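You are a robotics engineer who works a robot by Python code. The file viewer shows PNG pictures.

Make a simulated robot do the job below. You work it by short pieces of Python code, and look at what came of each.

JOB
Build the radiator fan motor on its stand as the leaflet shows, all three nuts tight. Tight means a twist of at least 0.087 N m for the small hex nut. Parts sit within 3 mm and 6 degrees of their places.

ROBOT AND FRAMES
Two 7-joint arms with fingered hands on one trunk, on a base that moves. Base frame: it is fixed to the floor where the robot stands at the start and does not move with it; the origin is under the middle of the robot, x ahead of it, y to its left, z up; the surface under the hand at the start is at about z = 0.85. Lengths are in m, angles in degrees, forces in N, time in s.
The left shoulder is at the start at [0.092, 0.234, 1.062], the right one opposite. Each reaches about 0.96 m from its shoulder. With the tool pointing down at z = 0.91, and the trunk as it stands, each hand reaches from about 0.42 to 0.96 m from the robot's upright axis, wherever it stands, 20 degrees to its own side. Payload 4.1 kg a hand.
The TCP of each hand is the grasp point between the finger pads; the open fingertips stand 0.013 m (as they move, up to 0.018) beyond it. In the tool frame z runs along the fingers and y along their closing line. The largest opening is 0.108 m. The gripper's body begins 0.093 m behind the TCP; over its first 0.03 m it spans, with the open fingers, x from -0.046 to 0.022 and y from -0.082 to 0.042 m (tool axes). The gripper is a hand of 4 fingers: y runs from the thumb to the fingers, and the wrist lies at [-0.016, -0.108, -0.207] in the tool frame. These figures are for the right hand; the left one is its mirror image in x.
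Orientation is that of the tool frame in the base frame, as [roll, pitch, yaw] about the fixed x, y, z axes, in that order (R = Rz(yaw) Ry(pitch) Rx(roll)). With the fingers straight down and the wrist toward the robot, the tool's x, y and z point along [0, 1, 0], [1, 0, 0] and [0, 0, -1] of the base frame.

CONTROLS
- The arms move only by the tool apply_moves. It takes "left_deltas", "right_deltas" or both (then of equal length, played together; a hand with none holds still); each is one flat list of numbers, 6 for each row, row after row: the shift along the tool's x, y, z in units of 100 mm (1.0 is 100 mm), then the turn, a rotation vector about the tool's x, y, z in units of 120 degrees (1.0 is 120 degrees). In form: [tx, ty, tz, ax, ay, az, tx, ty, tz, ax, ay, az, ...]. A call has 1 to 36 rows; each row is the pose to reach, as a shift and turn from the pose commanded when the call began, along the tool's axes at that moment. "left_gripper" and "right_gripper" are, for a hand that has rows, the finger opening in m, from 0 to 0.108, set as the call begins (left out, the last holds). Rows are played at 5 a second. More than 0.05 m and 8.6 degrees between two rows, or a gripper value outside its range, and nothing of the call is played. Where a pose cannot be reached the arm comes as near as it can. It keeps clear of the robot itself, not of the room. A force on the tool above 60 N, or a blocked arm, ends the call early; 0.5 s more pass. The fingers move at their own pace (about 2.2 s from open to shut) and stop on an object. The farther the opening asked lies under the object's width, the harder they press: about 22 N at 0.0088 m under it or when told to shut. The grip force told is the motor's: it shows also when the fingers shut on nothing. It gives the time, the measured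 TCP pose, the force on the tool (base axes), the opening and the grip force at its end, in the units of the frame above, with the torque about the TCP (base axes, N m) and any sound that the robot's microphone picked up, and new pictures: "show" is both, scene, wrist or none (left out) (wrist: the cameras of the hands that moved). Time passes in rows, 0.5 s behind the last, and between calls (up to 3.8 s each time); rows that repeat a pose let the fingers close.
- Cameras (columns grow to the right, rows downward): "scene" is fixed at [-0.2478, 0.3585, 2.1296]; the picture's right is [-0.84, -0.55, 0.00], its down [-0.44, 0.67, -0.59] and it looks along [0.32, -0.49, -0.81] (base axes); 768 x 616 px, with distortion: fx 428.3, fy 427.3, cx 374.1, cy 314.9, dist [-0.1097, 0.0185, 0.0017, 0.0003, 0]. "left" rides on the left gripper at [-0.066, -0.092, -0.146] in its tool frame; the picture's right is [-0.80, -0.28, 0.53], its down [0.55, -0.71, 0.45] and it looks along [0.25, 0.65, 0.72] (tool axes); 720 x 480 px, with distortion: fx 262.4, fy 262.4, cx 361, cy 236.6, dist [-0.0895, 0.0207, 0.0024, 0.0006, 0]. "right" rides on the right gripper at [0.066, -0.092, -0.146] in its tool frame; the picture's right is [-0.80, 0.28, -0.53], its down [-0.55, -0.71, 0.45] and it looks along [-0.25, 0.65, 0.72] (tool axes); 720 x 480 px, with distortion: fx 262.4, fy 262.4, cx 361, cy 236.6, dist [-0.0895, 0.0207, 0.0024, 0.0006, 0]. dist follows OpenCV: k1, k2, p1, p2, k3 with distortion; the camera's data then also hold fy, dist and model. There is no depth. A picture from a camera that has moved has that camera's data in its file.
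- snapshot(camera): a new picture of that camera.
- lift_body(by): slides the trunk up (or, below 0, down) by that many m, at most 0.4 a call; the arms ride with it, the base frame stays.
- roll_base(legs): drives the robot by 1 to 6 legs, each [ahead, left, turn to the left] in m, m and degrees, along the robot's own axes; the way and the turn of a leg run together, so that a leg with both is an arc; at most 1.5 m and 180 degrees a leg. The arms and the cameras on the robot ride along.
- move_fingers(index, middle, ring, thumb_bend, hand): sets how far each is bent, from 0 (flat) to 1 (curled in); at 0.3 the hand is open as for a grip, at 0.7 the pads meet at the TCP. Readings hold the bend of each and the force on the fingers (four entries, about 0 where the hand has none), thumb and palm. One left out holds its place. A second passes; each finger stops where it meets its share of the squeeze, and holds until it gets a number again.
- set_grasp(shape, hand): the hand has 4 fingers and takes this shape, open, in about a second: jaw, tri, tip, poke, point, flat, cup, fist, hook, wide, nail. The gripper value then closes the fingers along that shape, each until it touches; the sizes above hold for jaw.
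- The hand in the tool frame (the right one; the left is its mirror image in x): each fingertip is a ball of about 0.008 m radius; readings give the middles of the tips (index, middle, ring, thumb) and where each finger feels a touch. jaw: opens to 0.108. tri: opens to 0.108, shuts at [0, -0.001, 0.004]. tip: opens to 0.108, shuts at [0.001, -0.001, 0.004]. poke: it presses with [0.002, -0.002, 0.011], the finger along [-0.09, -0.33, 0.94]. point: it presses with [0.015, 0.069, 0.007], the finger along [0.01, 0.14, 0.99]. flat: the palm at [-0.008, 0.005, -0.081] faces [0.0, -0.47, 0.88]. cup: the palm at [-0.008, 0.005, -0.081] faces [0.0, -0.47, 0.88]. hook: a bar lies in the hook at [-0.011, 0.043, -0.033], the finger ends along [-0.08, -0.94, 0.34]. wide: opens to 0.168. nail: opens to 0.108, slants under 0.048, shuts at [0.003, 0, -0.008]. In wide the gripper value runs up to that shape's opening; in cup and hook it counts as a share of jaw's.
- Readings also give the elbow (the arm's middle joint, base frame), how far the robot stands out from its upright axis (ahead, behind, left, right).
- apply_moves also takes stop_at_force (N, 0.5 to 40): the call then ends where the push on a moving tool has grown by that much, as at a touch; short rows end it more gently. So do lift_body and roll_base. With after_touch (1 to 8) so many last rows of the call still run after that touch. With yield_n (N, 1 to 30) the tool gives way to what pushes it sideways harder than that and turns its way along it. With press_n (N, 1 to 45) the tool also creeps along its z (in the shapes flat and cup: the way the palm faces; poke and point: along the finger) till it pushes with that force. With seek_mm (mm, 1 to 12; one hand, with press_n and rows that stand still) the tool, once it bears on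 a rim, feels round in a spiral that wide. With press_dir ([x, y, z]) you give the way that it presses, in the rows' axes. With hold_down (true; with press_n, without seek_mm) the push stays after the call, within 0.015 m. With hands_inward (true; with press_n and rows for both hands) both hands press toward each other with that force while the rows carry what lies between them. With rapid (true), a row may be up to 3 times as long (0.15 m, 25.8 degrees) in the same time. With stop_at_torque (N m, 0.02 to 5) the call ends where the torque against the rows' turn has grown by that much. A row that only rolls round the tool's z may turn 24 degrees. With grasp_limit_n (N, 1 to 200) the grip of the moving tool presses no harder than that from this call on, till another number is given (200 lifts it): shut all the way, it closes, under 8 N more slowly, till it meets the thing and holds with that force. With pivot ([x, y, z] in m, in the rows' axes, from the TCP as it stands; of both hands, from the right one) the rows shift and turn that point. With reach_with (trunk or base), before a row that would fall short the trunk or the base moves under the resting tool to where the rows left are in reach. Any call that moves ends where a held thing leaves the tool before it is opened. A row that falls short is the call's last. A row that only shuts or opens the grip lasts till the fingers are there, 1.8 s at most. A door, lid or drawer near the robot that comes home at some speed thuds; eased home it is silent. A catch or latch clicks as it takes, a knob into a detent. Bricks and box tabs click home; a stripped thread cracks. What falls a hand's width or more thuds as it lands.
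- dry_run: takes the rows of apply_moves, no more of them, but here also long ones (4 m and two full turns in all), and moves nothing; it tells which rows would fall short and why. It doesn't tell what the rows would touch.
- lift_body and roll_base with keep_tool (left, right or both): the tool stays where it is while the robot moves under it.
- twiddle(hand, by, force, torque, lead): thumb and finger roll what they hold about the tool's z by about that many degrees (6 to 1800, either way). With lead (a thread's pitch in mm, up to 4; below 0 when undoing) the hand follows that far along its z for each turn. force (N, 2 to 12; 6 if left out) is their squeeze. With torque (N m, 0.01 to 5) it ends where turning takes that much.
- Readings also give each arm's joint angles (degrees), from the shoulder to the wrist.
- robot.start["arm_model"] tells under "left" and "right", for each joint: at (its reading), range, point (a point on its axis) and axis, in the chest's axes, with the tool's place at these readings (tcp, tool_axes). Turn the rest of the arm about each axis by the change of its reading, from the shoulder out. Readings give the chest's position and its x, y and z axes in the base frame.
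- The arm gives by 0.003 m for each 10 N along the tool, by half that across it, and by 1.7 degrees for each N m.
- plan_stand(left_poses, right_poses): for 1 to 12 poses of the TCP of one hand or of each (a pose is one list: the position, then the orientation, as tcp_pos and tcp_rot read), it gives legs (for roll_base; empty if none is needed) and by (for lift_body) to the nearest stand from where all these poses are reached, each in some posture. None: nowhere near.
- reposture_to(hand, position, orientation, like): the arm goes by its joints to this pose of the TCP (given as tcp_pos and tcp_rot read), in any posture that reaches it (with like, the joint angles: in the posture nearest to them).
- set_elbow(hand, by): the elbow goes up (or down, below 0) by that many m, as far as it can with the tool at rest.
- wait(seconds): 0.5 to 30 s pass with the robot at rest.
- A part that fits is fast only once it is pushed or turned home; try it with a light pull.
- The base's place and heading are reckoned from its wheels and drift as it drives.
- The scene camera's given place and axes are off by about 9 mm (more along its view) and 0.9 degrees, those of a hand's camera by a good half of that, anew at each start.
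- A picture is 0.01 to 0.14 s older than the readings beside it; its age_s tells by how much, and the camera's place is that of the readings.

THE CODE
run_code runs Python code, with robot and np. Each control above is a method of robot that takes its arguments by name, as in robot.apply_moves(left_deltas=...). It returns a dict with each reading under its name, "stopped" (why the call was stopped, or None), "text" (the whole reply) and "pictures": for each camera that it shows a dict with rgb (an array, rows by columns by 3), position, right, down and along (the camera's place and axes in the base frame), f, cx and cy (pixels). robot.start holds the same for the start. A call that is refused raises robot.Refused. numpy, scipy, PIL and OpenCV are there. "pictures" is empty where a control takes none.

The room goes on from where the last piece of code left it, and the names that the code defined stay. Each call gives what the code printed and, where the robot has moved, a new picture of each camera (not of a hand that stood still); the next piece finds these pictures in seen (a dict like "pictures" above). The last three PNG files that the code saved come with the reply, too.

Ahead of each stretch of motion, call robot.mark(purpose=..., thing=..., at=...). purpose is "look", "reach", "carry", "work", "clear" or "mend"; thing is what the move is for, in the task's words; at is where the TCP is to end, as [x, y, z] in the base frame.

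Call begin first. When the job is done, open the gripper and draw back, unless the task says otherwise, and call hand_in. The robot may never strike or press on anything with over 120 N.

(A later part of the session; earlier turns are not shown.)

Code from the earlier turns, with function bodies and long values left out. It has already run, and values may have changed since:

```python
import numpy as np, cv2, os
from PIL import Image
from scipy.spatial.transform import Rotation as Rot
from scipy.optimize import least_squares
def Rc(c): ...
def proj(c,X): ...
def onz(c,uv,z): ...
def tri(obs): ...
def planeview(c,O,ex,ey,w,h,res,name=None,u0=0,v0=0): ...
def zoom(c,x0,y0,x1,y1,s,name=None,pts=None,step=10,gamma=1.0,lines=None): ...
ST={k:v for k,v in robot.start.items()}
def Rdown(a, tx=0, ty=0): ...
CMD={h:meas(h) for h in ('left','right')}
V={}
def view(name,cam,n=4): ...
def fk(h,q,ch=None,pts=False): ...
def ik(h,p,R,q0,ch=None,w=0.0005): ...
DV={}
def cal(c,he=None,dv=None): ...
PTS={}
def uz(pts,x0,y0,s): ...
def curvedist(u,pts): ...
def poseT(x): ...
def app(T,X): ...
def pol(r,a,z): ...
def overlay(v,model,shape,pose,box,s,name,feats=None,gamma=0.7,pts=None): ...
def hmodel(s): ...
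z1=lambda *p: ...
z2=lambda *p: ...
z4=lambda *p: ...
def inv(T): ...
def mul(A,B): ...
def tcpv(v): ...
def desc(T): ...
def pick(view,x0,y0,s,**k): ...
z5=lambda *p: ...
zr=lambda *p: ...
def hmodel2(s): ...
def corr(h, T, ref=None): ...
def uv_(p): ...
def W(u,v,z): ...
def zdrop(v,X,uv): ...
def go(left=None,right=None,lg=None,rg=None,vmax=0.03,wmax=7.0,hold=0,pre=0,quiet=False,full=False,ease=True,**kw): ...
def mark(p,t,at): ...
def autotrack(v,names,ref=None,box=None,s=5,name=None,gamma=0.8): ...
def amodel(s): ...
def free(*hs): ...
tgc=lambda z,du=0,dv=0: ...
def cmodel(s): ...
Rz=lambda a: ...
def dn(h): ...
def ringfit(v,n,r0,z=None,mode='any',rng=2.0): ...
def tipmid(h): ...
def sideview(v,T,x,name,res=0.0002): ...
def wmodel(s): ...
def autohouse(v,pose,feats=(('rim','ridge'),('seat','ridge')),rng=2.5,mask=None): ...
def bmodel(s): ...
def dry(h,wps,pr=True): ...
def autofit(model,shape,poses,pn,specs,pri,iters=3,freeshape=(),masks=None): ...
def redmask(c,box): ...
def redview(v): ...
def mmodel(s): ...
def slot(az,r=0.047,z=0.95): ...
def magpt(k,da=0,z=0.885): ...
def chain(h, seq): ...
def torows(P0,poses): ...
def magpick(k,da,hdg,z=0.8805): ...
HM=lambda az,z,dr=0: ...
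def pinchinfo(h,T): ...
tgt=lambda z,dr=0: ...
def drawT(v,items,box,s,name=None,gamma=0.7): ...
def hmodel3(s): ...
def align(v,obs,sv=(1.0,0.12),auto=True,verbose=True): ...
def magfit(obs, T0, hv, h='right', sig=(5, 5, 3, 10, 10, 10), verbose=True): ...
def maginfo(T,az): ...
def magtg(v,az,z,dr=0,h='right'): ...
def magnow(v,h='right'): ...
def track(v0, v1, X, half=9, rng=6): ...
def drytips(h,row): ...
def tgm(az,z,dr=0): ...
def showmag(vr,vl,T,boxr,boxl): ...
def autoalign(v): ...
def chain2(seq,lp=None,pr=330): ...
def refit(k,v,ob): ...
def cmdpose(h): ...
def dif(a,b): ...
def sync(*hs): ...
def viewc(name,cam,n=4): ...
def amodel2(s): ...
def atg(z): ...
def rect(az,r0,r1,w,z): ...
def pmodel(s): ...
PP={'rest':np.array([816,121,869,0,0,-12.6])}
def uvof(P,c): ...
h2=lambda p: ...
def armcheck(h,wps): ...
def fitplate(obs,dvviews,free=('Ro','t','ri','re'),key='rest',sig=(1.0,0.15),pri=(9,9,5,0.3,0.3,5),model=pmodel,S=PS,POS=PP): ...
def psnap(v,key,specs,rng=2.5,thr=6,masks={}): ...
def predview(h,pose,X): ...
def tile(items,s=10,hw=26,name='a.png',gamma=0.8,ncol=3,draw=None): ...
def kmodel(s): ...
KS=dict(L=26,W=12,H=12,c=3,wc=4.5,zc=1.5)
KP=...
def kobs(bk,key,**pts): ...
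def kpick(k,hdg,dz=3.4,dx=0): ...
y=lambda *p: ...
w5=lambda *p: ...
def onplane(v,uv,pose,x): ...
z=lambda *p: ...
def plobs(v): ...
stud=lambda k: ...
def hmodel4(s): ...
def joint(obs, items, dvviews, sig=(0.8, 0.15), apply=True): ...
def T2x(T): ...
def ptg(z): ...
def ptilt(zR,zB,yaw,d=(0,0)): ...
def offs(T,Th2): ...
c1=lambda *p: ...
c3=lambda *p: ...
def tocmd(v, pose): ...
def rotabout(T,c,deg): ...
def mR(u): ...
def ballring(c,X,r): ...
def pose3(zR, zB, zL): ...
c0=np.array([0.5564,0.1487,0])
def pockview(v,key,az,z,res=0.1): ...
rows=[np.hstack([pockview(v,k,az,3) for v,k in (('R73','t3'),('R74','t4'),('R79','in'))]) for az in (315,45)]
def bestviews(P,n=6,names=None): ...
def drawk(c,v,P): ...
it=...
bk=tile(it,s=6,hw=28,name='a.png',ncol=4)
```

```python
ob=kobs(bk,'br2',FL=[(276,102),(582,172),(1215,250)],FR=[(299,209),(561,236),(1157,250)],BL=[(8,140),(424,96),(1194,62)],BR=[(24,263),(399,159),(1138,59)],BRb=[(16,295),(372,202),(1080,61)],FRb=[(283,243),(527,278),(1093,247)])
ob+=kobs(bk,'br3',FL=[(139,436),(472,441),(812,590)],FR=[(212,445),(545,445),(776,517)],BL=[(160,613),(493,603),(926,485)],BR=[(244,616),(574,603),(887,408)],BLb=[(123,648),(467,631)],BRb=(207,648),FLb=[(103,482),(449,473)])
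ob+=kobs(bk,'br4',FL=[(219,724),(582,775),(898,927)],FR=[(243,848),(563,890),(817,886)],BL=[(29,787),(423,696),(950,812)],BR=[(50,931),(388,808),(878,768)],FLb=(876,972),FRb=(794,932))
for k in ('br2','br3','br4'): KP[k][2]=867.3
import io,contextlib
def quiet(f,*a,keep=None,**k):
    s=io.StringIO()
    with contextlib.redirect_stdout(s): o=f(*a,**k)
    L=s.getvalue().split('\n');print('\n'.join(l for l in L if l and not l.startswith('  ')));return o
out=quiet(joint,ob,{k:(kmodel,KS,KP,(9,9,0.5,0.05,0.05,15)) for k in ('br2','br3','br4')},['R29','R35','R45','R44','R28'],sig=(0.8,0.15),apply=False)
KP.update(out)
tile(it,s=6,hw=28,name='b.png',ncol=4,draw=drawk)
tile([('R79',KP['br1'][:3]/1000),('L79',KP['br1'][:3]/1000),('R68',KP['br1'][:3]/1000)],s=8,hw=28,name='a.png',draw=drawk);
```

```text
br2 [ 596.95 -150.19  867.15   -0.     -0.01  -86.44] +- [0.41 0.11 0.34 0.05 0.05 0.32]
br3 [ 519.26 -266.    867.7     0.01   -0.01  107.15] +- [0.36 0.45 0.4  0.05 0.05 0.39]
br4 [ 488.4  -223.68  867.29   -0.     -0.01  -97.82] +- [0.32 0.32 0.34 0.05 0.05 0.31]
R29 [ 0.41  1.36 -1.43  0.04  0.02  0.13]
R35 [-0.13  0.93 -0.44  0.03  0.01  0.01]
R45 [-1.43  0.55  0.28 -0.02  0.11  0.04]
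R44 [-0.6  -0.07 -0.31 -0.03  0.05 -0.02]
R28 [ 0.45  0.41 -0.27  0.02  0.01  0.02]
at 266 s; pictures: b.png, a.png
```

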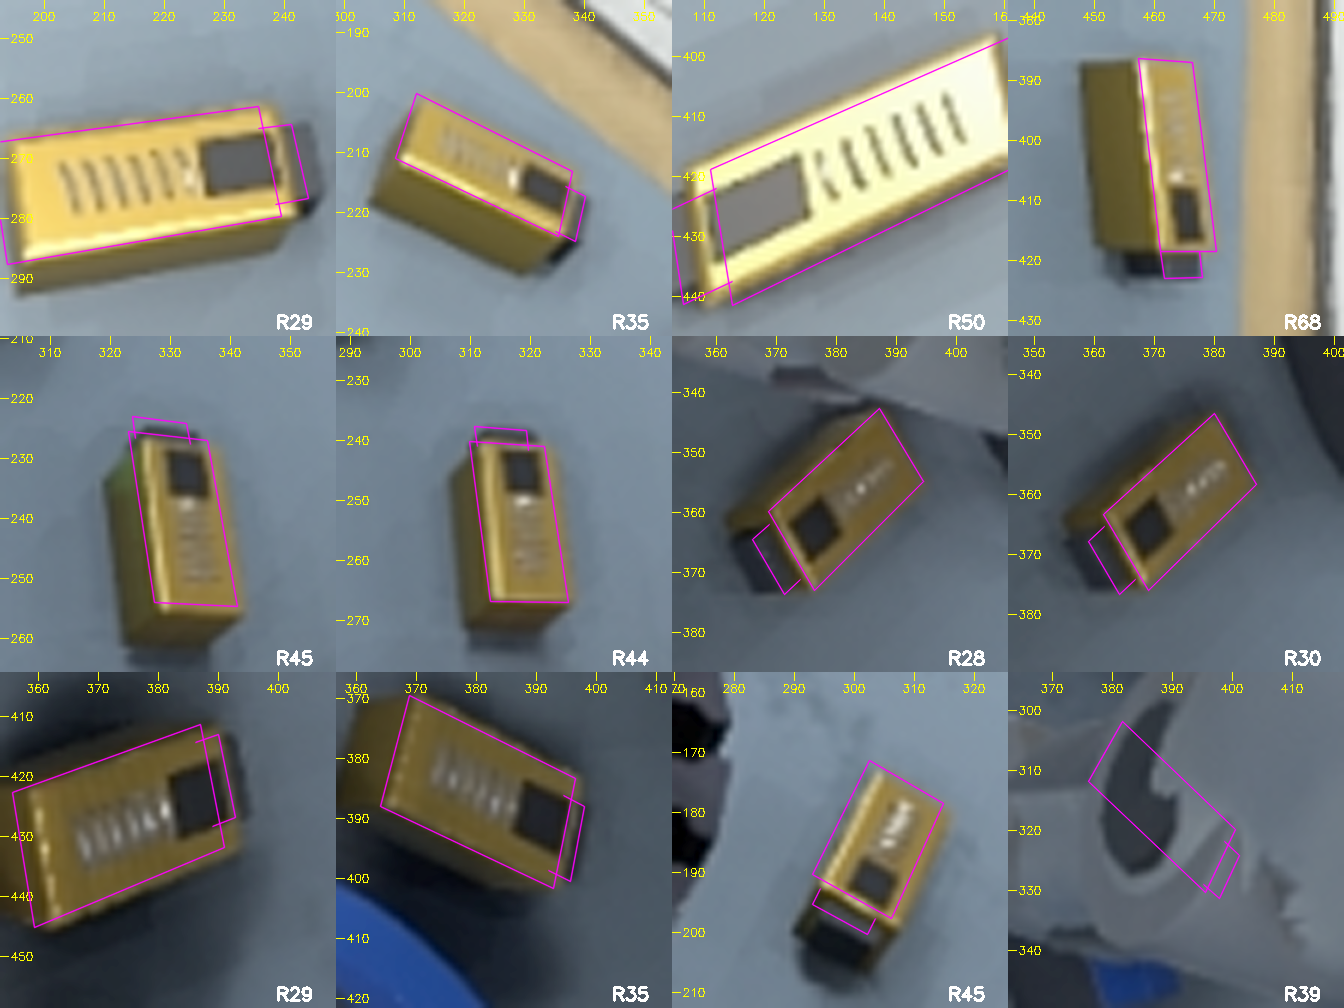

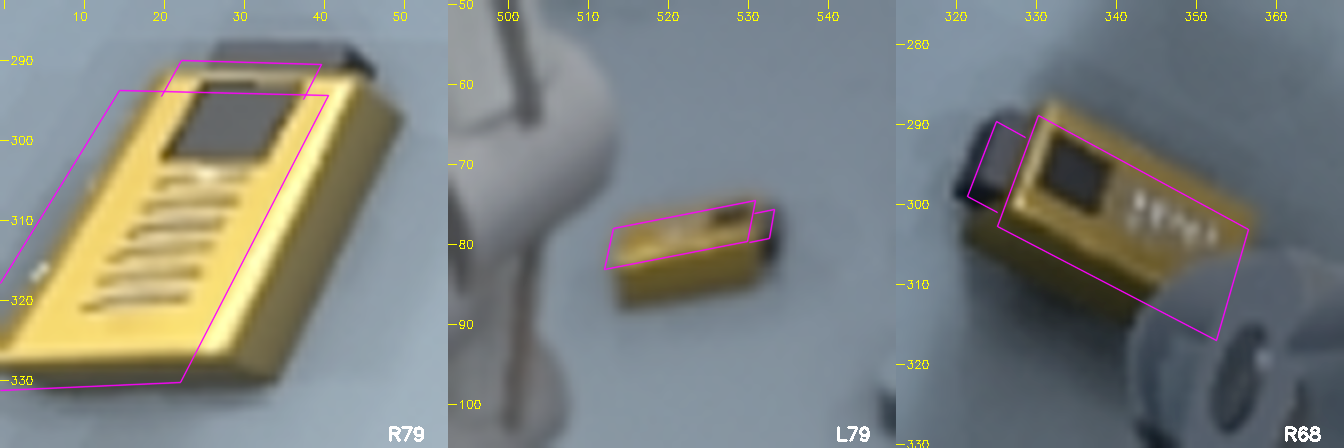

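```python
sync('right')
pk,Rk=kpick('br1',KP['br1'][5]-90-3,dz=2.8)
w=[(np.array([0.505,0.02,0.99]),Rdown(120)),(pk+[0.003,0.01,0.06],Rdown(82)),(pk+[0,0,0.022],Rk)]
dry('right',w)
mark('reach','brush 1',pk)
r=go(right=w,vmax=0.04,wmax=8,full=True)
c=viewc('R80','right')
bk=tile([('R80',KP['br1'][:3]/1000)],s=14,hw=32,name='a.png',ncol=1);tile([('R80',KP['br1'][:3]/1000)],s=8,hw=32,name='b.png',ncol=1,draw=drawk);
```

```text
every row is in reach
t 269.0 stopped: None
  > right joints allow a turn about the tool's z of: [10.0, -360.0]
right [0.4705, -0.0958, 0.8906] [-179.9, 0.2, 166.5] F [0.2, -0.1, 0.2] T [0.02, 0.01, 0.03] open 0.0302 grip 0.1
   tips [[-0.0005, 0.0237, 0.0042], [-0.0097, -0.0045, -0.0507], [-0.0272, -0.0084, -0.0601], [-0.0013, -0.0232, 0.0038]] ff [0.1, 0.0, 0.0, 0.1, 0.1, 0.1] bend [0.58, 0.93, 0.95, 0.59] 
   q [108.1, 60.8, -132.7, 120.7, -41.4, 6.6, 128.6] elbow [0.3756, -0.4447, 1.3155]
   meas-cmd mm [-1.3 -0.3  0.8] deg [-0.14 -0.17 -0.14] meanF None touch None
at 269 s; pictures: scene, right, a.png, b.png
```

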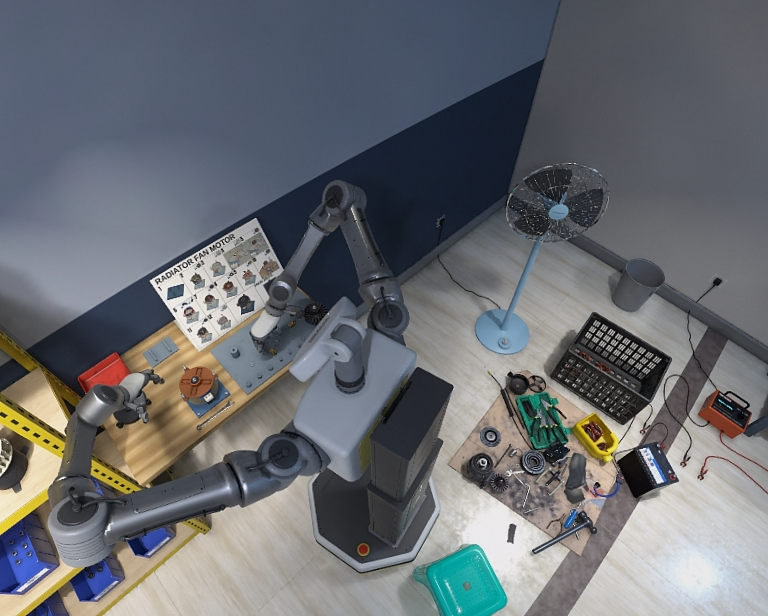

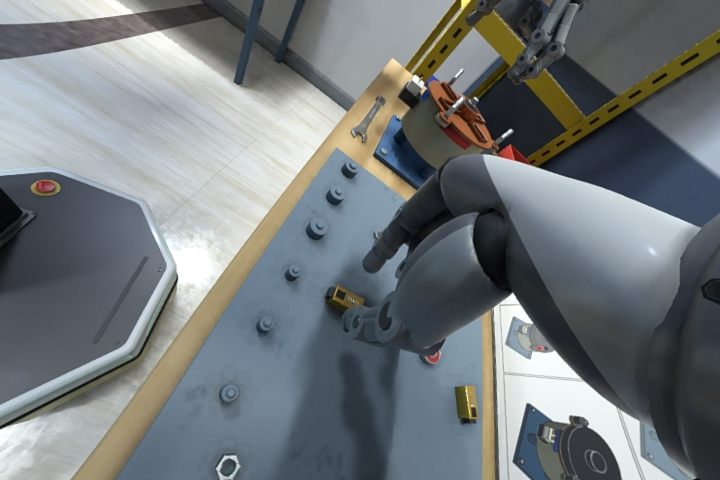

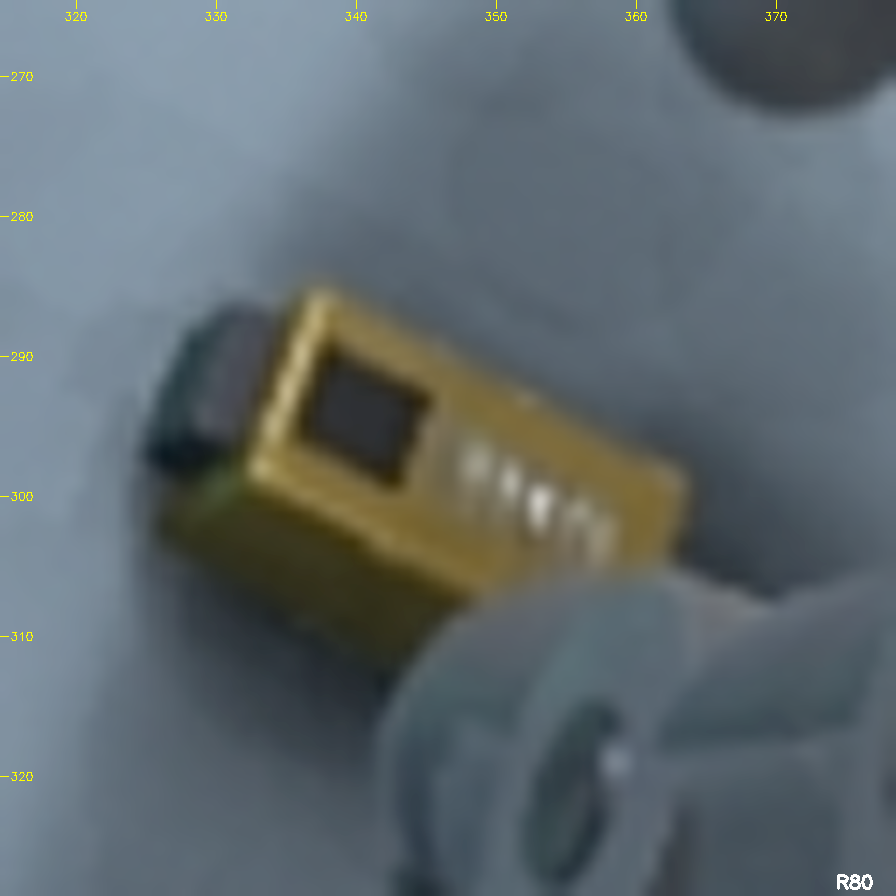

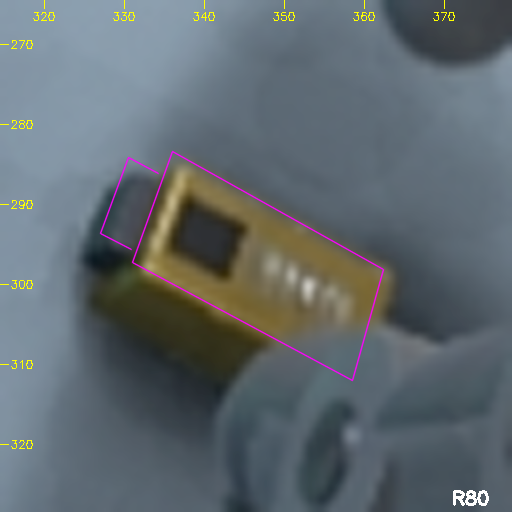

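```python
def kref(k,bk,**pts):
    out=quiet(joint,kobs(bk,k,**pts),{k:(kmodel,KS,KP,(5,5,0.4,0.02,0.02,2))},[]);print('shift',np.round(out[k]-KP[k],2));KP.update(out)
kref('br1',bk,FL=(251,474),FR=(318,282),BR=(690,476),FLb=(157,535))
pk,Rk=kpick('br1',KP['br1'][5]-90-3,dz=2.8,dx=0.3);print(pk)
r=go(right=[(pk,Rk)],rg=0.021,vmax=0.008,hold=1,stop_at_force=4)
r=go(right=[CMD['right']],rg=0.0,hold=3,grasp_limit_n=7,full=True)
c=viewc('R81','right');bk=tile([('R81',KP['br1'][:3]/1000)],s=12,hw=36,name='a.png',ncol=1,draw=drawk)
```

```text
br1 [471.19 -97.34 867.1    0.     0.01 170.62] +- [0.23 0.23 0.39 0.02 0.02 0.62]
shift [ 1.31 -0.2  -0.03 -0.   -0.    0.98]
[ 0.4728 -0.0957  0.8678]
t 270.7 stopped: stopped in row 5 (right hand): the force on the tool changed by as much as was asked; the commanded pose now lies on the row's line, as far along as the tool got
  > right joints allow a turn about the tool's z of: [120.0, -360.0]
  > stopped in row 5 (right hand): the force on the tool changed by as much as was asked; the commanded pose now lies on the row's line, as far along as the tool got
right [0.4726, -0.0961, 0.8699] [-179.9, -0.1, 167.6] F [-0.7, -0.1, 1.6] T [0.02, -0.01, 0.02] open 0.0215 grip 0.2
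   meas-cmd mm [0. 0. 0.] deg [0. 0. 0.] meanF None touch [[0.0038, 0.019, 0.013], None, None, None]
t 272.8 stopped: None
  > right joints allow a turn about the tool's z of: [120.0, -360.0]
right [0.4727, -0.096, 0.8703] [-179.9, 0.0, 167.6] F [1.0, -0.4, 1.7] T [0.04, -0.03, -0.01] open 0.0066 grip 7.5
   tips [[0.0019, 0.0095, 0.005], [-0.0087, -0.0038, -0.0613], [-0.0274, -0.0063, -0.0695], [0.0004, -0.0127, 0.0031]] ff [8.2, 0.0, 0.0, 0.0, 6.8, 0.1] bend [0.67, 0.99, 1.0, 0.67] 
   q [104.4, 59.9, -131.4, 118.8, -41.7, 6.6, 126.3] elbow [0.3833, -0.4486, 1.2931]
   meas-cmd mm [0.1 0.1 0.4] deg [-0.02 -0.1  -0.  ] meanF [0.33, 0.0, 1.88] touch [[0.0022, 0.0074, 0.0046], None, None, [0.0012, -0.0074, 0.0027]]
at 273 s; pictures: scene, right, a.png
```

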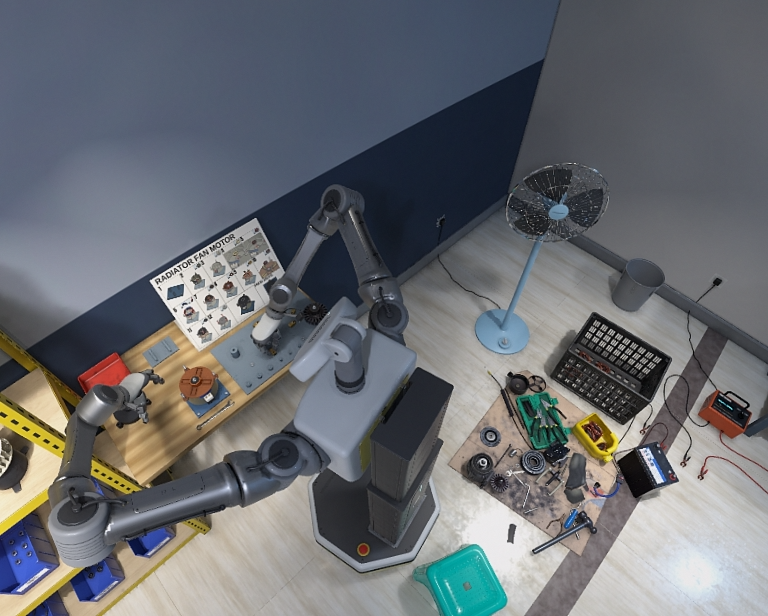

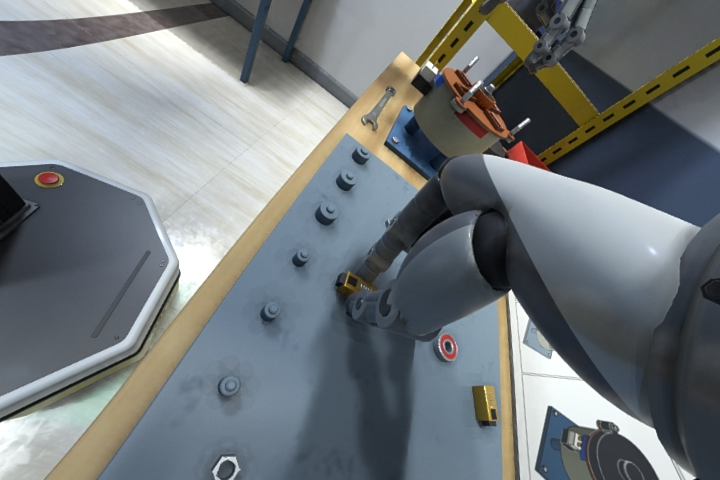

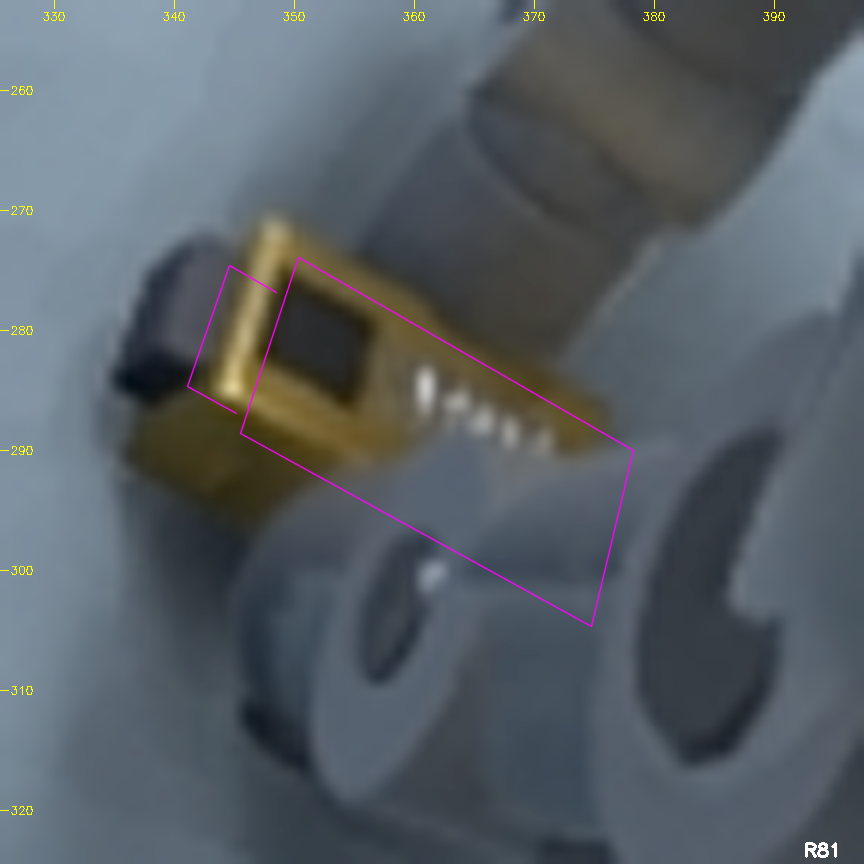

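```python
sync('right');p,R=CMD['right'];print(p)
mark('carry','brush 1',[0.584,0.166,0.955])
r=go(right=[(p+[0,0,0.025],R)],vmax=0.008,full=True)
c=viewc('R82','right');zoom(c,325,250,397,322,12,'a.png',gamma=0.8);
```

```text
[ 0.473 -0.095  0.869]
t 274.1 stopped: None
  > right joints allow a turn about the tool's z of: [10.0, -360.0]
right [0.4741, -0.0963, 0.8931] [-179.9, -0.1, 167.6] F [0.0, -0.3, 0.1] T [-0.01, 0.0, 0.0] open 0.0065 grip 6.6
   tips [[0.0019, 0.0112, 0.005], [-0.0081, -0.0029, -0.0643], [-0.0268, -0.0038, -0.0709], [0.0004, -0.0127, 0.0031]] ff [6.4, 0.0, 0.0, 0.0, 6.4, 0.0] bend [0.67, 1.0, 1.0, 0.67] 
   q [107.7, 61.3, -131.5, 119.9, -40.5, 8.8, 126.9] elbow [0.376, -0.4471, 1.3172]
   meas-cmd mm [ 1.1 -1.3 -0.9] deg [0.08 0.04 0.03] meanF None touch [[0.0016, 0.005, 0.0056], None, None, [0.001, -0.0075, 0.003]]
at 274 s; pictures: scene, right, a.png
```

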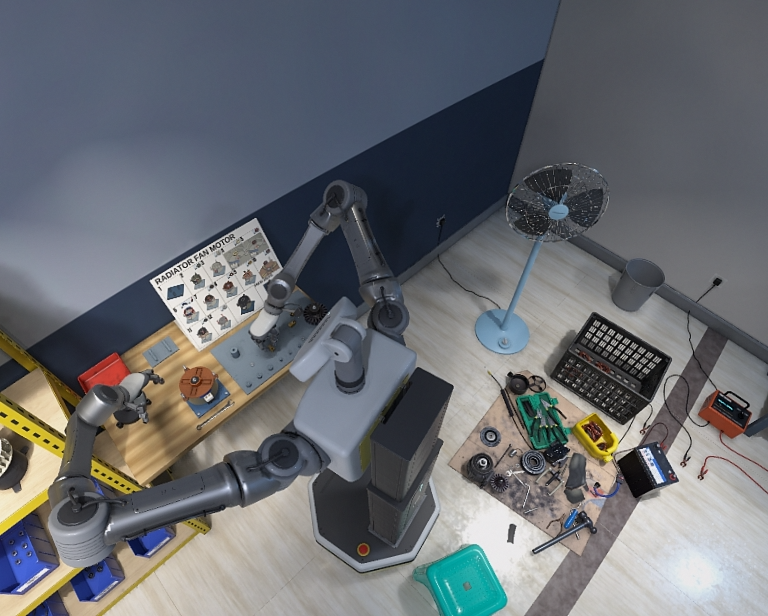

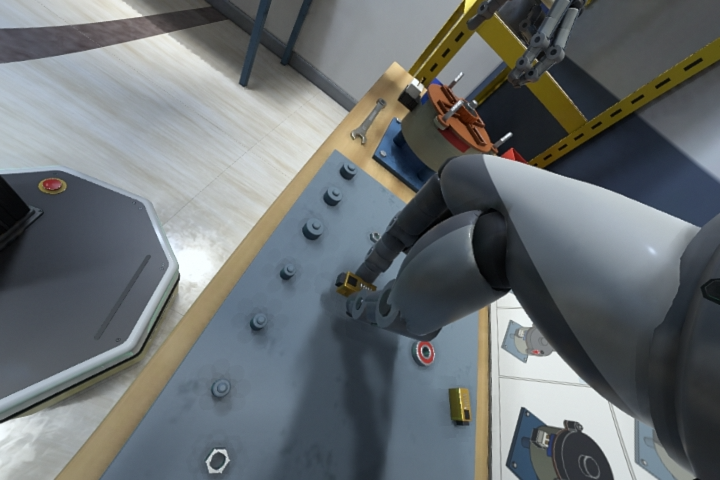

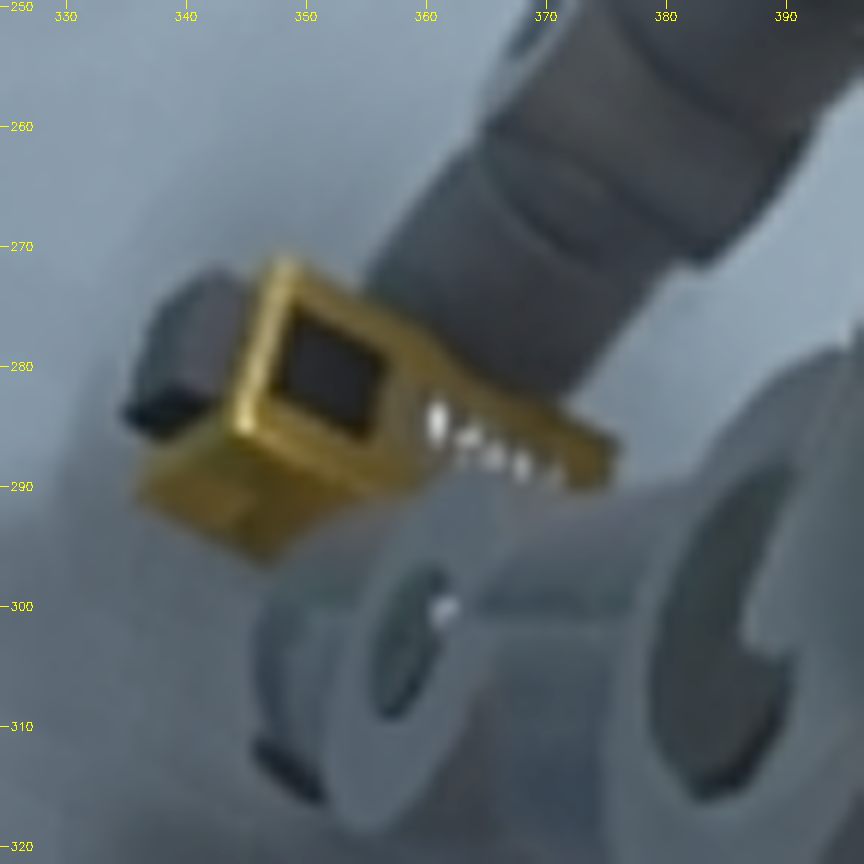

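```python
def inhand(v,bk,x0,pri=(2,0.5,0.8,3,4,4),**pts):
    tp,tR=tcpv(v);Tw=mul((tp,tR),x0);K={'h':T2x(Tw)}
    def res(x):
        Tt=(x0[0]+x[:3]/1000,Rot.from_rotvec(np.radians(x[3:])).as_matrix()@x0[1]);Tw=mul((tp,tR),Tt);M=kmodel(KS);o=[]
        for vv,_,f,uv in kobs(bk,'h',**pts): o.append((proj(cal(vv),app(Tw,M[f]/1000))-uv)/0.4)
        return np.r_[np.concatenate(o),x/np.array(pri)]
    s=least_squares(res,np.zeros(6));x=s.x;print('res',np.round(s.fun[:-6]*0.4,1),'d',np.round(x,2))
    return (x0[0]+x[:3]/1000,Rot.from_rotvec(np.radians(x[3:])).as_matrix()@x0[1])
RXP=np.array([[1,0,0],[0,-1,0],[0,0,-1.]]);RXM=np.array([[-1,0,0],[0,1,0],[0,0,-1.]])
b82=lambda *p:('R82',uz(np.array(p,float).reshape(-1,2),325,250,12))
G1=inhand('R82',b82,(np.array([0.002,-0.0012,0.0014]),RXP),FL=(240,425),FR=(284,251),BR=(620,442),FLb=(131,495));print(G1[0]*1000)
Xs=np.array([[0.5564,0.1487,0.945]]+[c0+pol(0.033,a,0.945) for a in (32.7,122.7,-147.3,-57.3)])
for pos,h in (((0.73,0.33,0.98),-55),((0.73,0.33,0.98),-70),((0.68,0.32,1.0),-55),((0.65,0.33,1.0),-45),((0.62,0.34,1.0),-40),((0.68,0.33,0.99),-65)):
    print(pos,h,predview('left',(np.array(pos),Rdown(h)),Xs).tolist())
    armcheck('left',[(np.array(pos),Rdown(h))]) if 0 else None
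    q,e=ik('left',np.array(pos),Rdown(h),np.array(ST['left_joint angles'],float));P,RR,J,A=fk('left',q,pts=True)
    seg=np.vstack([np.linspace(J[3],J[5],10),np.linspace(J[5],P,6)]);print('   post',np.round(np.linalg.norm(seg[:,:2]-[0.585,0.52],axis=1).min(),3),np.round(J[3],2),np.round(J[5],2),round(e,2))
```

```text
res [-0.2  0.1  0.3 -0.   0.1  0.  -0.1  0. ] d [ 1.81  0.34 -0.28  2.53  1.51 -4.45]
[ 3.8059 -0.8568  1.1235]
(0.73, 0.33, 0.98) -55 [[625.0, 85.0], [583.0, 111.0], [671.0, 102.0], [674.0, 54.0], [589.0, 71.0]]
   post 0.071 [0.36 0.5  1.25] [0.68 0.43 1.19] 0.0
(0.73, 0.33, 0.98) -70 [[539.0, 77.0], [514.0, 101.0], [575.0, 83.0], [564.0, 52.0], [509.0, 71.0]]
   post 0.068 [0.38 0.48 1.23] [0.71 0.44 1.19] 0.0
(0.68, 0.32, 1.0) -55 [[549.0, 129.0], [515.0, 151.0], [578.0, 149.0], [584.0, 107.0], [524.0, 113.0]]
   post 0.083 [0.32 0.52 1.28] [0.63 0.42 1.21] 0.0
(0.65, 0.33, 1.0) -45 [[550.0, 137.0], [512.0, 154.0], [572.0, 161.0], [591.0, 118.0], [531.0, 116.0]]
   post 0.095 [0.29 0.54 1.3 ] [0.59 0.42 1.21] 0.0
(0.62, 0.34, 1.0) -40 [[533.0, 135.0], [496.0, 150.0], [549.0, 160.0], [573.0, 119.0], [519.0, 114.0]]
   post 0.105 [0.26 0.55 1.31] [0.55 0.42 1.21] 0.0
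(0.68, 0.33, 0.99) -65 [[506.0, 109.0], [479.0, 131.0], [534.0, 120.0], [532.0, 86.0], [482.0, 99.0]]
   post 0.067 [0.33 0.52 1.26] [0.65 0.43 1.2 ] 0.0
at 274 s; pictures: none, as the robot has not moved
```

```python
print([(j['range']) for j in robot.start['arm_model']['left']['joints']] if 'joints' in robot.start['arm_model']['left'] else robot.start['arm_model']['left'].keys())
for h in (-10,-25,-40,-55):
    print('heading',h)
    w=[(np.array([0.7295,0.329,0.98]),Rdown(h)),(np.array([0.7295,0.329,0.875]),Rdown(h)),(np.array([0.70,0.30,1.02]),Rdown(h)),(np.array([0.5565,0.1487,1.02]),Rdown(h)),(np.array([0.5565,0.1487,0.96]),Rdown(h))]
    dry('left',w)
    q=np.array(ST['left_joint angles'],float)
    for pos,R_ in w:
        q,e=ik('left',pos,R_,q);P,RR,J,A=fk('left',q,pts=True);print('  ',np.round(q),np.round(J[3],2),np.round(J[5],2),round(e,2))
print(predview('left',(np.array([0.7295,0.329,0.98]),Rdown(-40)),Xs).tolist())
```

```text
dict_keys(['at', 'range', 'point', 'axis', 'slides', 'tcp', 'tool_axes'])
heading -10
left hand would fall short: row 4, 5 (row 4: joint 6, 7 at its end (1 is at the shoulder); short by 0.17 m and 0.0 degrees; another posture of the arm reaches the last pose; with reach_with the robot looks for a place from which the rows are in reach)
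   [ 116.   64. -146.   82.  -36.   18.  171.] [0.35 0.45 1.35] [0.63 0.37 1.19] 2.97
   [ 106.   59. -146.   81.  -35.    7.  171.] [0.38 0.45 1.3 ] [0.63 0.36 1.08] 0.5
   [ 122.   66. -146.   88.  -36.   21.  171.] [0.32 0.46 1.37] [0.61 0.35 1.23] 11.17
   [ 129.   68. -146.  114.  -32.   10.  171.] [0.3  0.46 1.4 ] [0.5  0.26 1.21] 45.89
   [ 121.   65. -146.  115.  -32.    1.  171.] [0.33 0.46 1.37] [0.5  0.26 1.15] 43.97
heading -25
left hand would fall short: row 4, 5 (row 4: joint 3, 7 at its end (1 is at the shoulder); short by 0.127 m and 1.0 degrees; another posture of the arm reaches the last pose; with reach_with the robot looks for a place from which the rows are in reach)
   [ 106.   69. -129.   78.  -38.   27.  154.] [0.34 0.49 1.31] [0.64 0.39 1.19] 0.0
   [  93.   66. -125.   77.  -38.   18.  150.] [0.37 0.49 1.25] [0.64 0.39 1.08] 0.0
   [ 115.   70. -133.   86.  -44.   28.  163.] [0.32 0.48 1.35] [0.61 0.36 1.23] 0.0
   [ 132.   65. -146.  113.  -39.   13.  171.] [0.31 0.44 1.41] [0.5  0.25 1.22] 24.05
   [ 124.   63. -146.  114.  -41.    5.  171.] [0.34 0.44 1.38] [0.5  0.25 1.16] 24.41
heading -40
left hand would fall short: row 5 (row 5: joint 3, 7 at its end (1 is at the shoulder); short by 0.041 m and 1.0 degrees; another posture of the arm reaches the last pose; with reach_with the robot looks for a place from which the rows are in reach)
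   [  98.   70. -118.   73.  -32.   37.  132.] [0.35 0.5  1.27] [0.66 0.41 1.19] 0.0
   [  86.   66. -114.   72.  -30.   29.  126.] [0.36 0.5  1.21] [0.66 0.41 1.08] 0.0
   [ 105.   73. -120.   81.  -37.   37.  141.] [0.33 0.5  1.31] [0.63 0.38 1.23] 0.0
   [ 133.   64. -146.  114.  -46.   12.  171.] [0.3  0.43 1.42] [0.49 0.23 1.23] 2.26
   [ 126.   61. -146.  114.  -49.    5.  171.] [0.34 0.43 1.39] [0.49 0.24 1.17] 4.6
heading -55
every row is in reach
   [  93.   67. -112.   66.  -26.   49.  113.] [0.36 0.5  1.25] [0.68 0.43 1.19] 0.0
   [  82.   64. -110.   64.  -23.   41.  107.] [0.37 0.49 1.19] [0.68 0.43 1.08] 0.0
   [  99.   71. -113.   75.  -30.   47.  121.] [0.34 0.5  1.28] [0.65 0.4  1.23] 0.0
   [ 121.   70. -130.  111.  -46.   23.  154.] [0.31 0.48 1.37] [0.51 0.25 1.23] 0.0
   [ 115.   67. -132.  111.  -49.   16.  153.] [0.34 0.47 1.35] [0.51 0.25 1.17] 0.0
[[748.0, 114.0], [665.0, 143.0], [827.0, 149.0], [905.0, 62.0], [698.0, 87.0]]
at 274 s; pictures: scene
```

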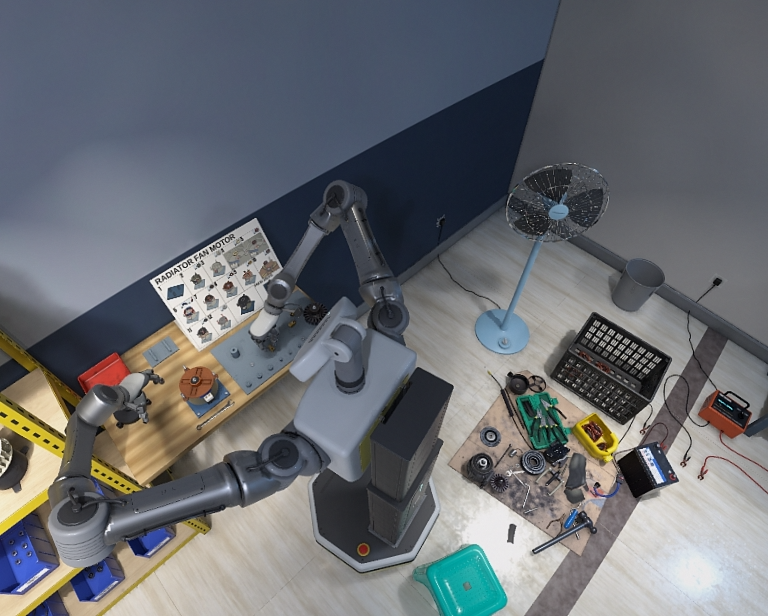

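```python
s=view('S82','scene');zoom(s,0,300,260,600,4,'a.png',step=20);zoom(V['R82'],400,0,720,180,4,'b.png',step=20,gamma=0.8)
print({k:np.round(v,3) for k,v in PTS.items()} if isinstance(PTS,dict) else PTS)
```

```text
{'scrBL': array([0.616, 0.19 , 0.863]), 'scrBR': array([0.592, 0.087, 0.862]), 'scrFR': array([0.497, 0.108, 0.862]), 'scrFL': array([0.52 , 0.211, 0.862]), 'postBL': array([0.578, 0.178, 0.89 ]), 'postBR': array([0.564, 0.114, 0.886]), 'postF': array([0.521, 0.157, 0.887]), 'studA': array([0.624, 0.299, 0.943]), 'studB': array([0.515, 0.324, 0.942]), 'covear': array([0.696, 0.278, 0.867]), 'studC': array([0.59 , 0.406, 0.929]), 'cov2': array([0.711, 0.388, 0.867]), 'cov0': array([0.79 , 0.321, 0.867]), 'bpR': array([0.778, 0.073, 0.869]), 'bpL': array([0.803, 0.181, 0.868]), 'bpB': array([0.876, 0.107, 0.868]), 'plBL': array([0.626, 0.196, 0.859]), 'plFL': array([0.514, 0.221, 0.856]), 'ringsp': array([0.49 , 0.243, 0.858]), 'covboss': array([0.73 , 0.329, 0.877]), 'leafBL': array([0.695, 0.045, 0.855]), 'wash': array([ 0.513, -0.084,  0.86 ]), 'brgA': array([ 0.557, -0.116,  0.863]), 'nutA': array([ 0.566, -0.289,  0.861]), 'seat': array([0.573, 0.33 , 0.885]), 'hole': array([0.575, 0.337, 0.865]), 'sk1': array([0.577, 0.279, 0.884]), 'sk2': array([0.57 , 0.257, 0.909]), 'sk3': array([0.546, 0.264, 0.904]), 'sk4': array([0.55 , 0.28 , 0.903]), 'matBR': array([ 0.578, -0.367,  0.857]), 'plFR': array([0.487, 0.102, 0.857]), 'plBR': array([0.598, 0.077, 0.858]), 'matFL': array([0.438, 0.073, 0.856]), 'shaft': array([ 0.573, -0.018,  0.953]), 'peg1': array([0.456, 0.044, 0.868]), 'brgB': array([ 0.446, -0.   ,  0.873]), 'peg3': array([ 0.437, -0.044,  0.868]), 'peg4': array([ 0.427, -0.088,  0.868]), 'nutB': array([ 0.498, -0.021,  0.861]), 'con1': array([0.484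, 0.039, 0.878]), 'con2': array([0.499, 0.038, 0.878]), 'con3': array([0.498, 0.014, 0.879]), 'con4': array([0.482, 0.015, 0.878]), 'br1w': array([ 0.463, -0.095,  0.869]), 'br2w': array([ 0.597, -0.159,  0.868]), 'peg5': array([ 0.418, -0.126,  0.868]), 'nutC': array([ 0.419, -0.198,  0.859]), 'br3w': array([ 0.517, -0.259,  0.868]), 'soFL': array([0.487, 0.177, 0.922]), 'soFR': array([0.481, 0.152, 0.921]), 'soFRb': array([0.481, 0.152, 0.909]), 'soBR': array([0.502, 0.148, 0.922]), 'soBL': array([0.509, 0.172, 0.921]), 'siFL': array([0.489, 0.174, 0.92 ]), 'siBL': array([0.501, 0.172, 0.921]), 'siBR': array([0.496, 0.151, 0.922])}
at 274 s; pictures: a.png, b.png
```

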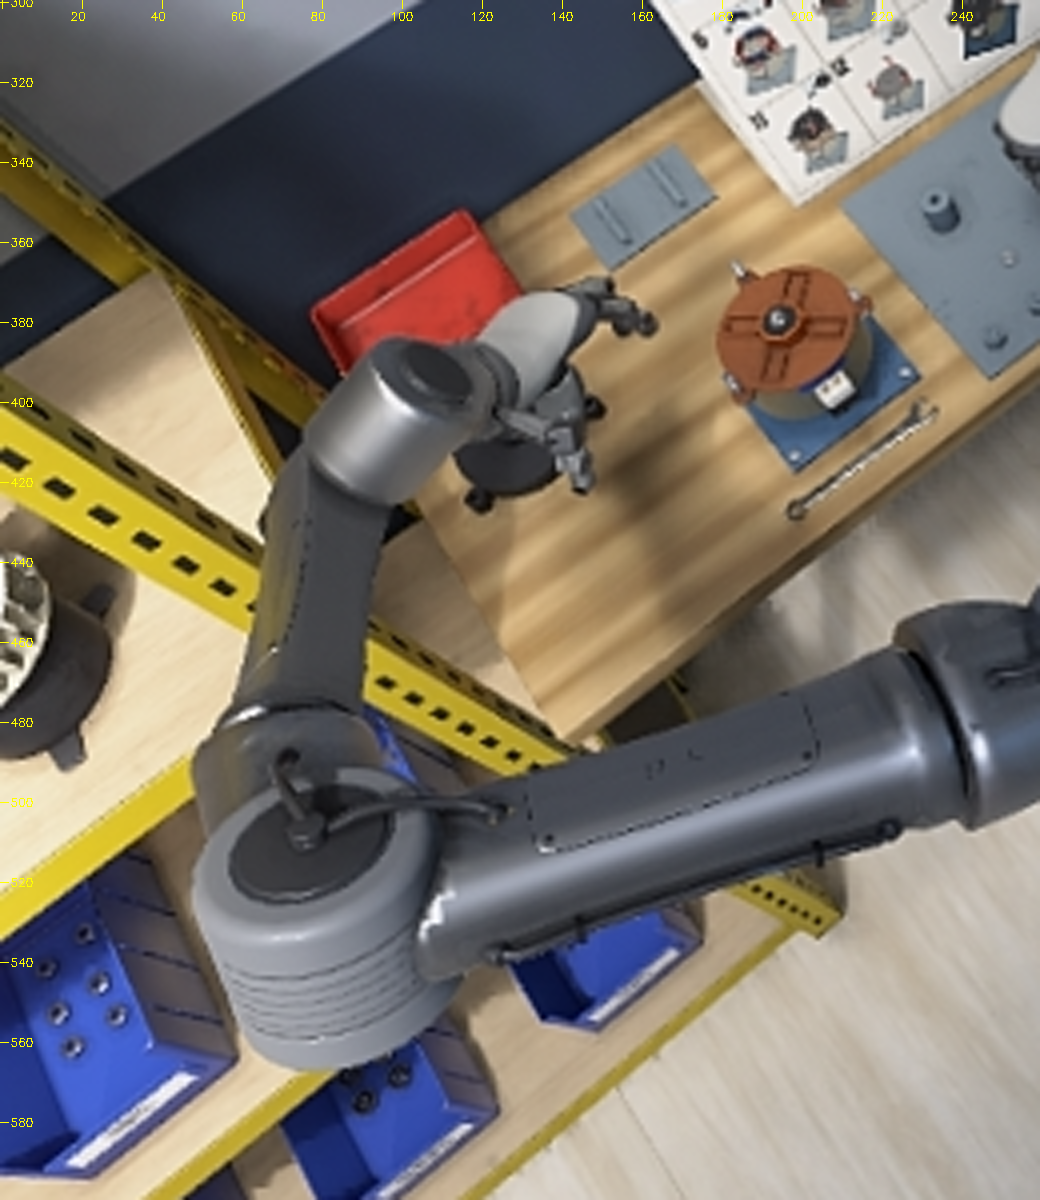

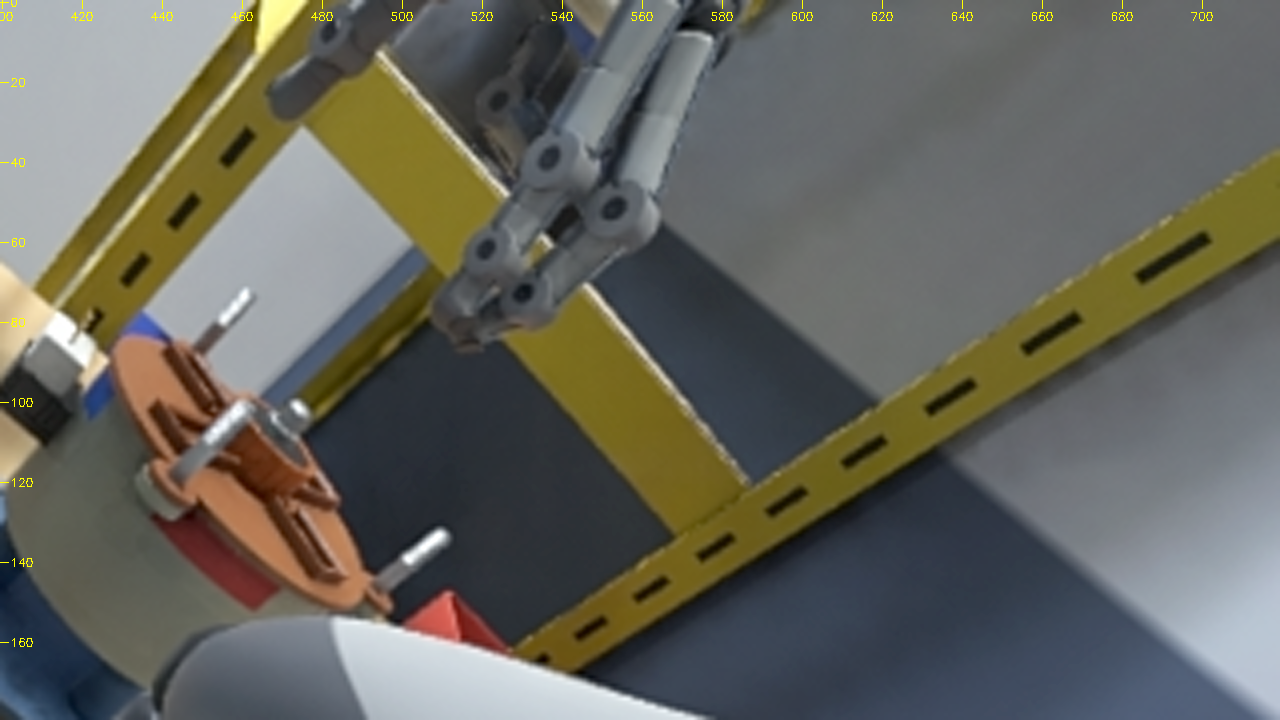

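```python
a=tri([(cal('S82'),(39.6,368.3)),(cal('R82'),(587.1,120.6))]);print(a)
X=a[0] if isinstance(a,tuple) else a
print(onz(cal('R82'),np.array([494.1,12.6]),X[2]),onz(cal('S82'),np.array([69.6,419.6]),X[2]),onz(cal('S82'),np.array([47.,490.]),X[2]),onz(cal('S82'),np.array([0.,522.]),X[2]))
for u in ((141.5,484.5),(101.5,426.5),(174,320.5),(120,355.5)): print(u,onz(cal('S82'),np.array(u),0.852))
for u in ((115.5,352),(77.5,378),(130,373)): print('tray',u,onz(cal('S82'),np.array(u),0.90))
```

```text
(array([0.9385, 0.4213, 1.0357]), [array([0.7, 3. ]), array([4.8, 0.8])])
[ 0.3211 -0.3669  1.0357] [0.7166 0.4597 1.0357] [0.6002 0.6173 1.0357] [0.6368 0.7438 1.0357]
(141.5, 484.5) [0.5072 0.4724 0.852 ]
(101.5, 426.5) [0.7642 0.4276 0.852 ]
(174, 320.5) [0.8797 0.0011 0.852 ]
(120, 355.5) [0.9323 0.2178 0.852 ]
tray (115.5, 352) [0.9139 0.2231 0.9   ]
tray (77.5, 378) [0.9441 0.3658 0.9   ]
tray (130, 373) [0.801 0.247 0.9  ]
at 274 s; pictures: none, as the robot has not moved
```

```python
print(robot.start['arm_model']['left']['range']); print(robot.start['left_joint angles'],robot.start['left_tcp_pos'],robot.start['left_tcp_rot'],robot.start['left_elbow'])
rng_=np.array(robot.start['arm_model']['left']['range'],float)
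rs=np.random.RandomState(0)
for nm,pos in (('cover',(0.7295,0.329,0.875)),('housing',(0.5565,0.1487,0.96))):
  for h in (0,-20,-35):
    sols=[]
    for i in range(25):
        q0=rs.uniform(rng_[:,0],rng_[:,1])*0.8
        q,e=ik('left',np.array(pos),Rdown(h),q0)
        if e<0.3:
            P,RR,J,A=fk('left',q,pts=True);sols.append((round(J[3][2],2),round(J[3][1],2),np.round(q).astype(int).tolist()))
    print(nm,h)
    for s_ in sorted(sols)[:6]: print('   ',s_)
```

```text
[[-66.0, 170.0], [-23.0, 147.0], [-147.0, 147.0], [2.0, 144.0], [-164.0, 164.0], [-115.0, 115.0], [-172.0, 172.0]]
[82.8, 65.7, -31.6, 110.9, 78.8, -108.1, 56.5] [0.6162, 0.2726, 1.1575] [-179.9, -0.1, 90.0] [0.3574, 0.4999, 1.1374]
cover 0
    (np.float64(0.88), np.float64(0.3), [40, 13, 7, 92, 10, -95, 4])
    (np.float64(0.89), np.float64(0.23), [44, 3, 20, 90, -2, -95, -8])
    (np.float64(0.89), np.float64(0.33), [38, 19, 1, 93, 15, -94, 10])
    (np.float64(0.89), np.float64(0.36), [37, 24, -4, 94, 20, -92, 16])
    (np.float64(0.9), np.float64(0.21), [46, 0, 25, 89, -6, -95, -13])
    (np.float64(0.91), np.float64(0.19), [49, -3, 31, 88, -11, -94, -18])
cover -20
    (np.float64(0.89), np.float64(0.33), [40, 18, 9, 91, 26, -96, -12])
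    (np.float64(0.9), np.float64(0.26), [44, 8, 21, 88, 14, -99, -24])
    (np.float64(0.9), np.float64(0.35), [39, 22, 4, 91, 30, -93, -8])
    (np.float64(0.95), np.float64(0.16), [60, -7, 71, 90, 163, 99, 111])
    (np.float64(0.97), np.float64(0.47), [39, 46, -23, 95, 51, -75, 13])
    (np.float64(0.97), np.float64(0.47), [40, 46, -23, 95, 51, -75, 13])
cover -35
    (np.float64(0.91), np.float64(0.28), [47, 11, 23, 84, 23, -103, -36])
    (np.float64(0.91), np.float64(0.29), [46, 12, 21, 85, 25, -102, -35])
    (np.float64(0.91), np.float64(0.33), [44, 17, 34, 74, -156, 99, 129])
    (np.float64(0.91), np.float64(0.35), [41, 22, 7, 87, 39, -96, -23])
    (np.float64(0.93), np.float64(0.42), [40, 34, -7, 89, 52, -87, -13])
    (np.float64(0.96), np.float64(0.45), [40, 41, -15, 90, 58, -80, -9])
housing 0
    (np.float64(0.96), np.float64(0.42), [45, 39, -37, 136, 35, -114, 69])
    (np.float64(0.96), np.float64(0.42), [45, 39, -37, 136, 35, -114, 69])
    (np.float64(0.96), np.float64(0.42), [45, 39, -37, 136, 35, -114, 69])
    (np.float64(0.96), np.float64(0.42), [45, 39, -37, 136, 35, -114, 69])
    (np.float64(0.96), np.float64(0.42), [45, 39, -37, 136, 35, -114, 69])
    (np.float64(0.98), np.float64(0.44), [47, 42, -40, 136, 38, -111, 72])
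housing -20
    (np.float64(0.9), np.float64(0.37), [38, 27, -21, 134, 36, -114, 37])
    (np.float64(0.92), np.float64(0.41), [39, 34, -26, 135, 40, -109, 43])
    (np.float64(0.93), np.float64(0.42), [40, 36, -27, 135, 41, -107, 44])
    (np.float64(0.94), np.float64(0.42), [40, 37, -28, 135, 42, -106, 45])
    (np.float64(0.96), np.float64(0.45), [42, 42, -31, 136, 44, -102, 49])
    (np.float64(1.0), np.float64(0.47), [45, 48, -37, 136, 47, -96, 54])
housing -35
    (np.float64(0.88), np.float64(0.35), [36, 22, -13, 132, 43, -114, 19])
    (np.float64(0.94), np.float64(0.44), [39, 38, -23, 134, 52, -100, 31])
    (np.float64(1.03), np.float64(0.5), [47, 55, -38, 135, 57, -83, 41])
    (np.float64(1.04), np.float64(0.51), [48, 56, -40, 135, 57, -81, 42])
    (np.float64(1.08), np.float64(0.52), [53, 61, -47, 135, 58, -75, 46])
    (np.float64(1.08), np.float64(0.52), [53, 62, -48, 135, 58, -74, 46])
at 274 s; pictures: none, as the robot has not moved
```

```python
zoom(V['R79'],470,280,720,480,4,'a.png',step=20,gamma=0.7)
zoom(V['R80'],380,0,720,200,3,'b.png',step=20,gamma=0.8)
for h in (-45,-48,-50):
    print(h);dry('left',[(np.array([0.7295,0.329,0.98]),Rdown(-45)),(np.array([0.70,0.30,1.02]),Rdown(h)),(np.array([0.5565,0.1487,1.02]),Rdown(h)),(np.array([0.5565,0.1487,0.96]),Rdown(h))])
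```

```text
-45
every row is in reach
-48
every row is in reach
-50
every row is in reach
at 274 s; pictures: scene, a.png, b.png
```

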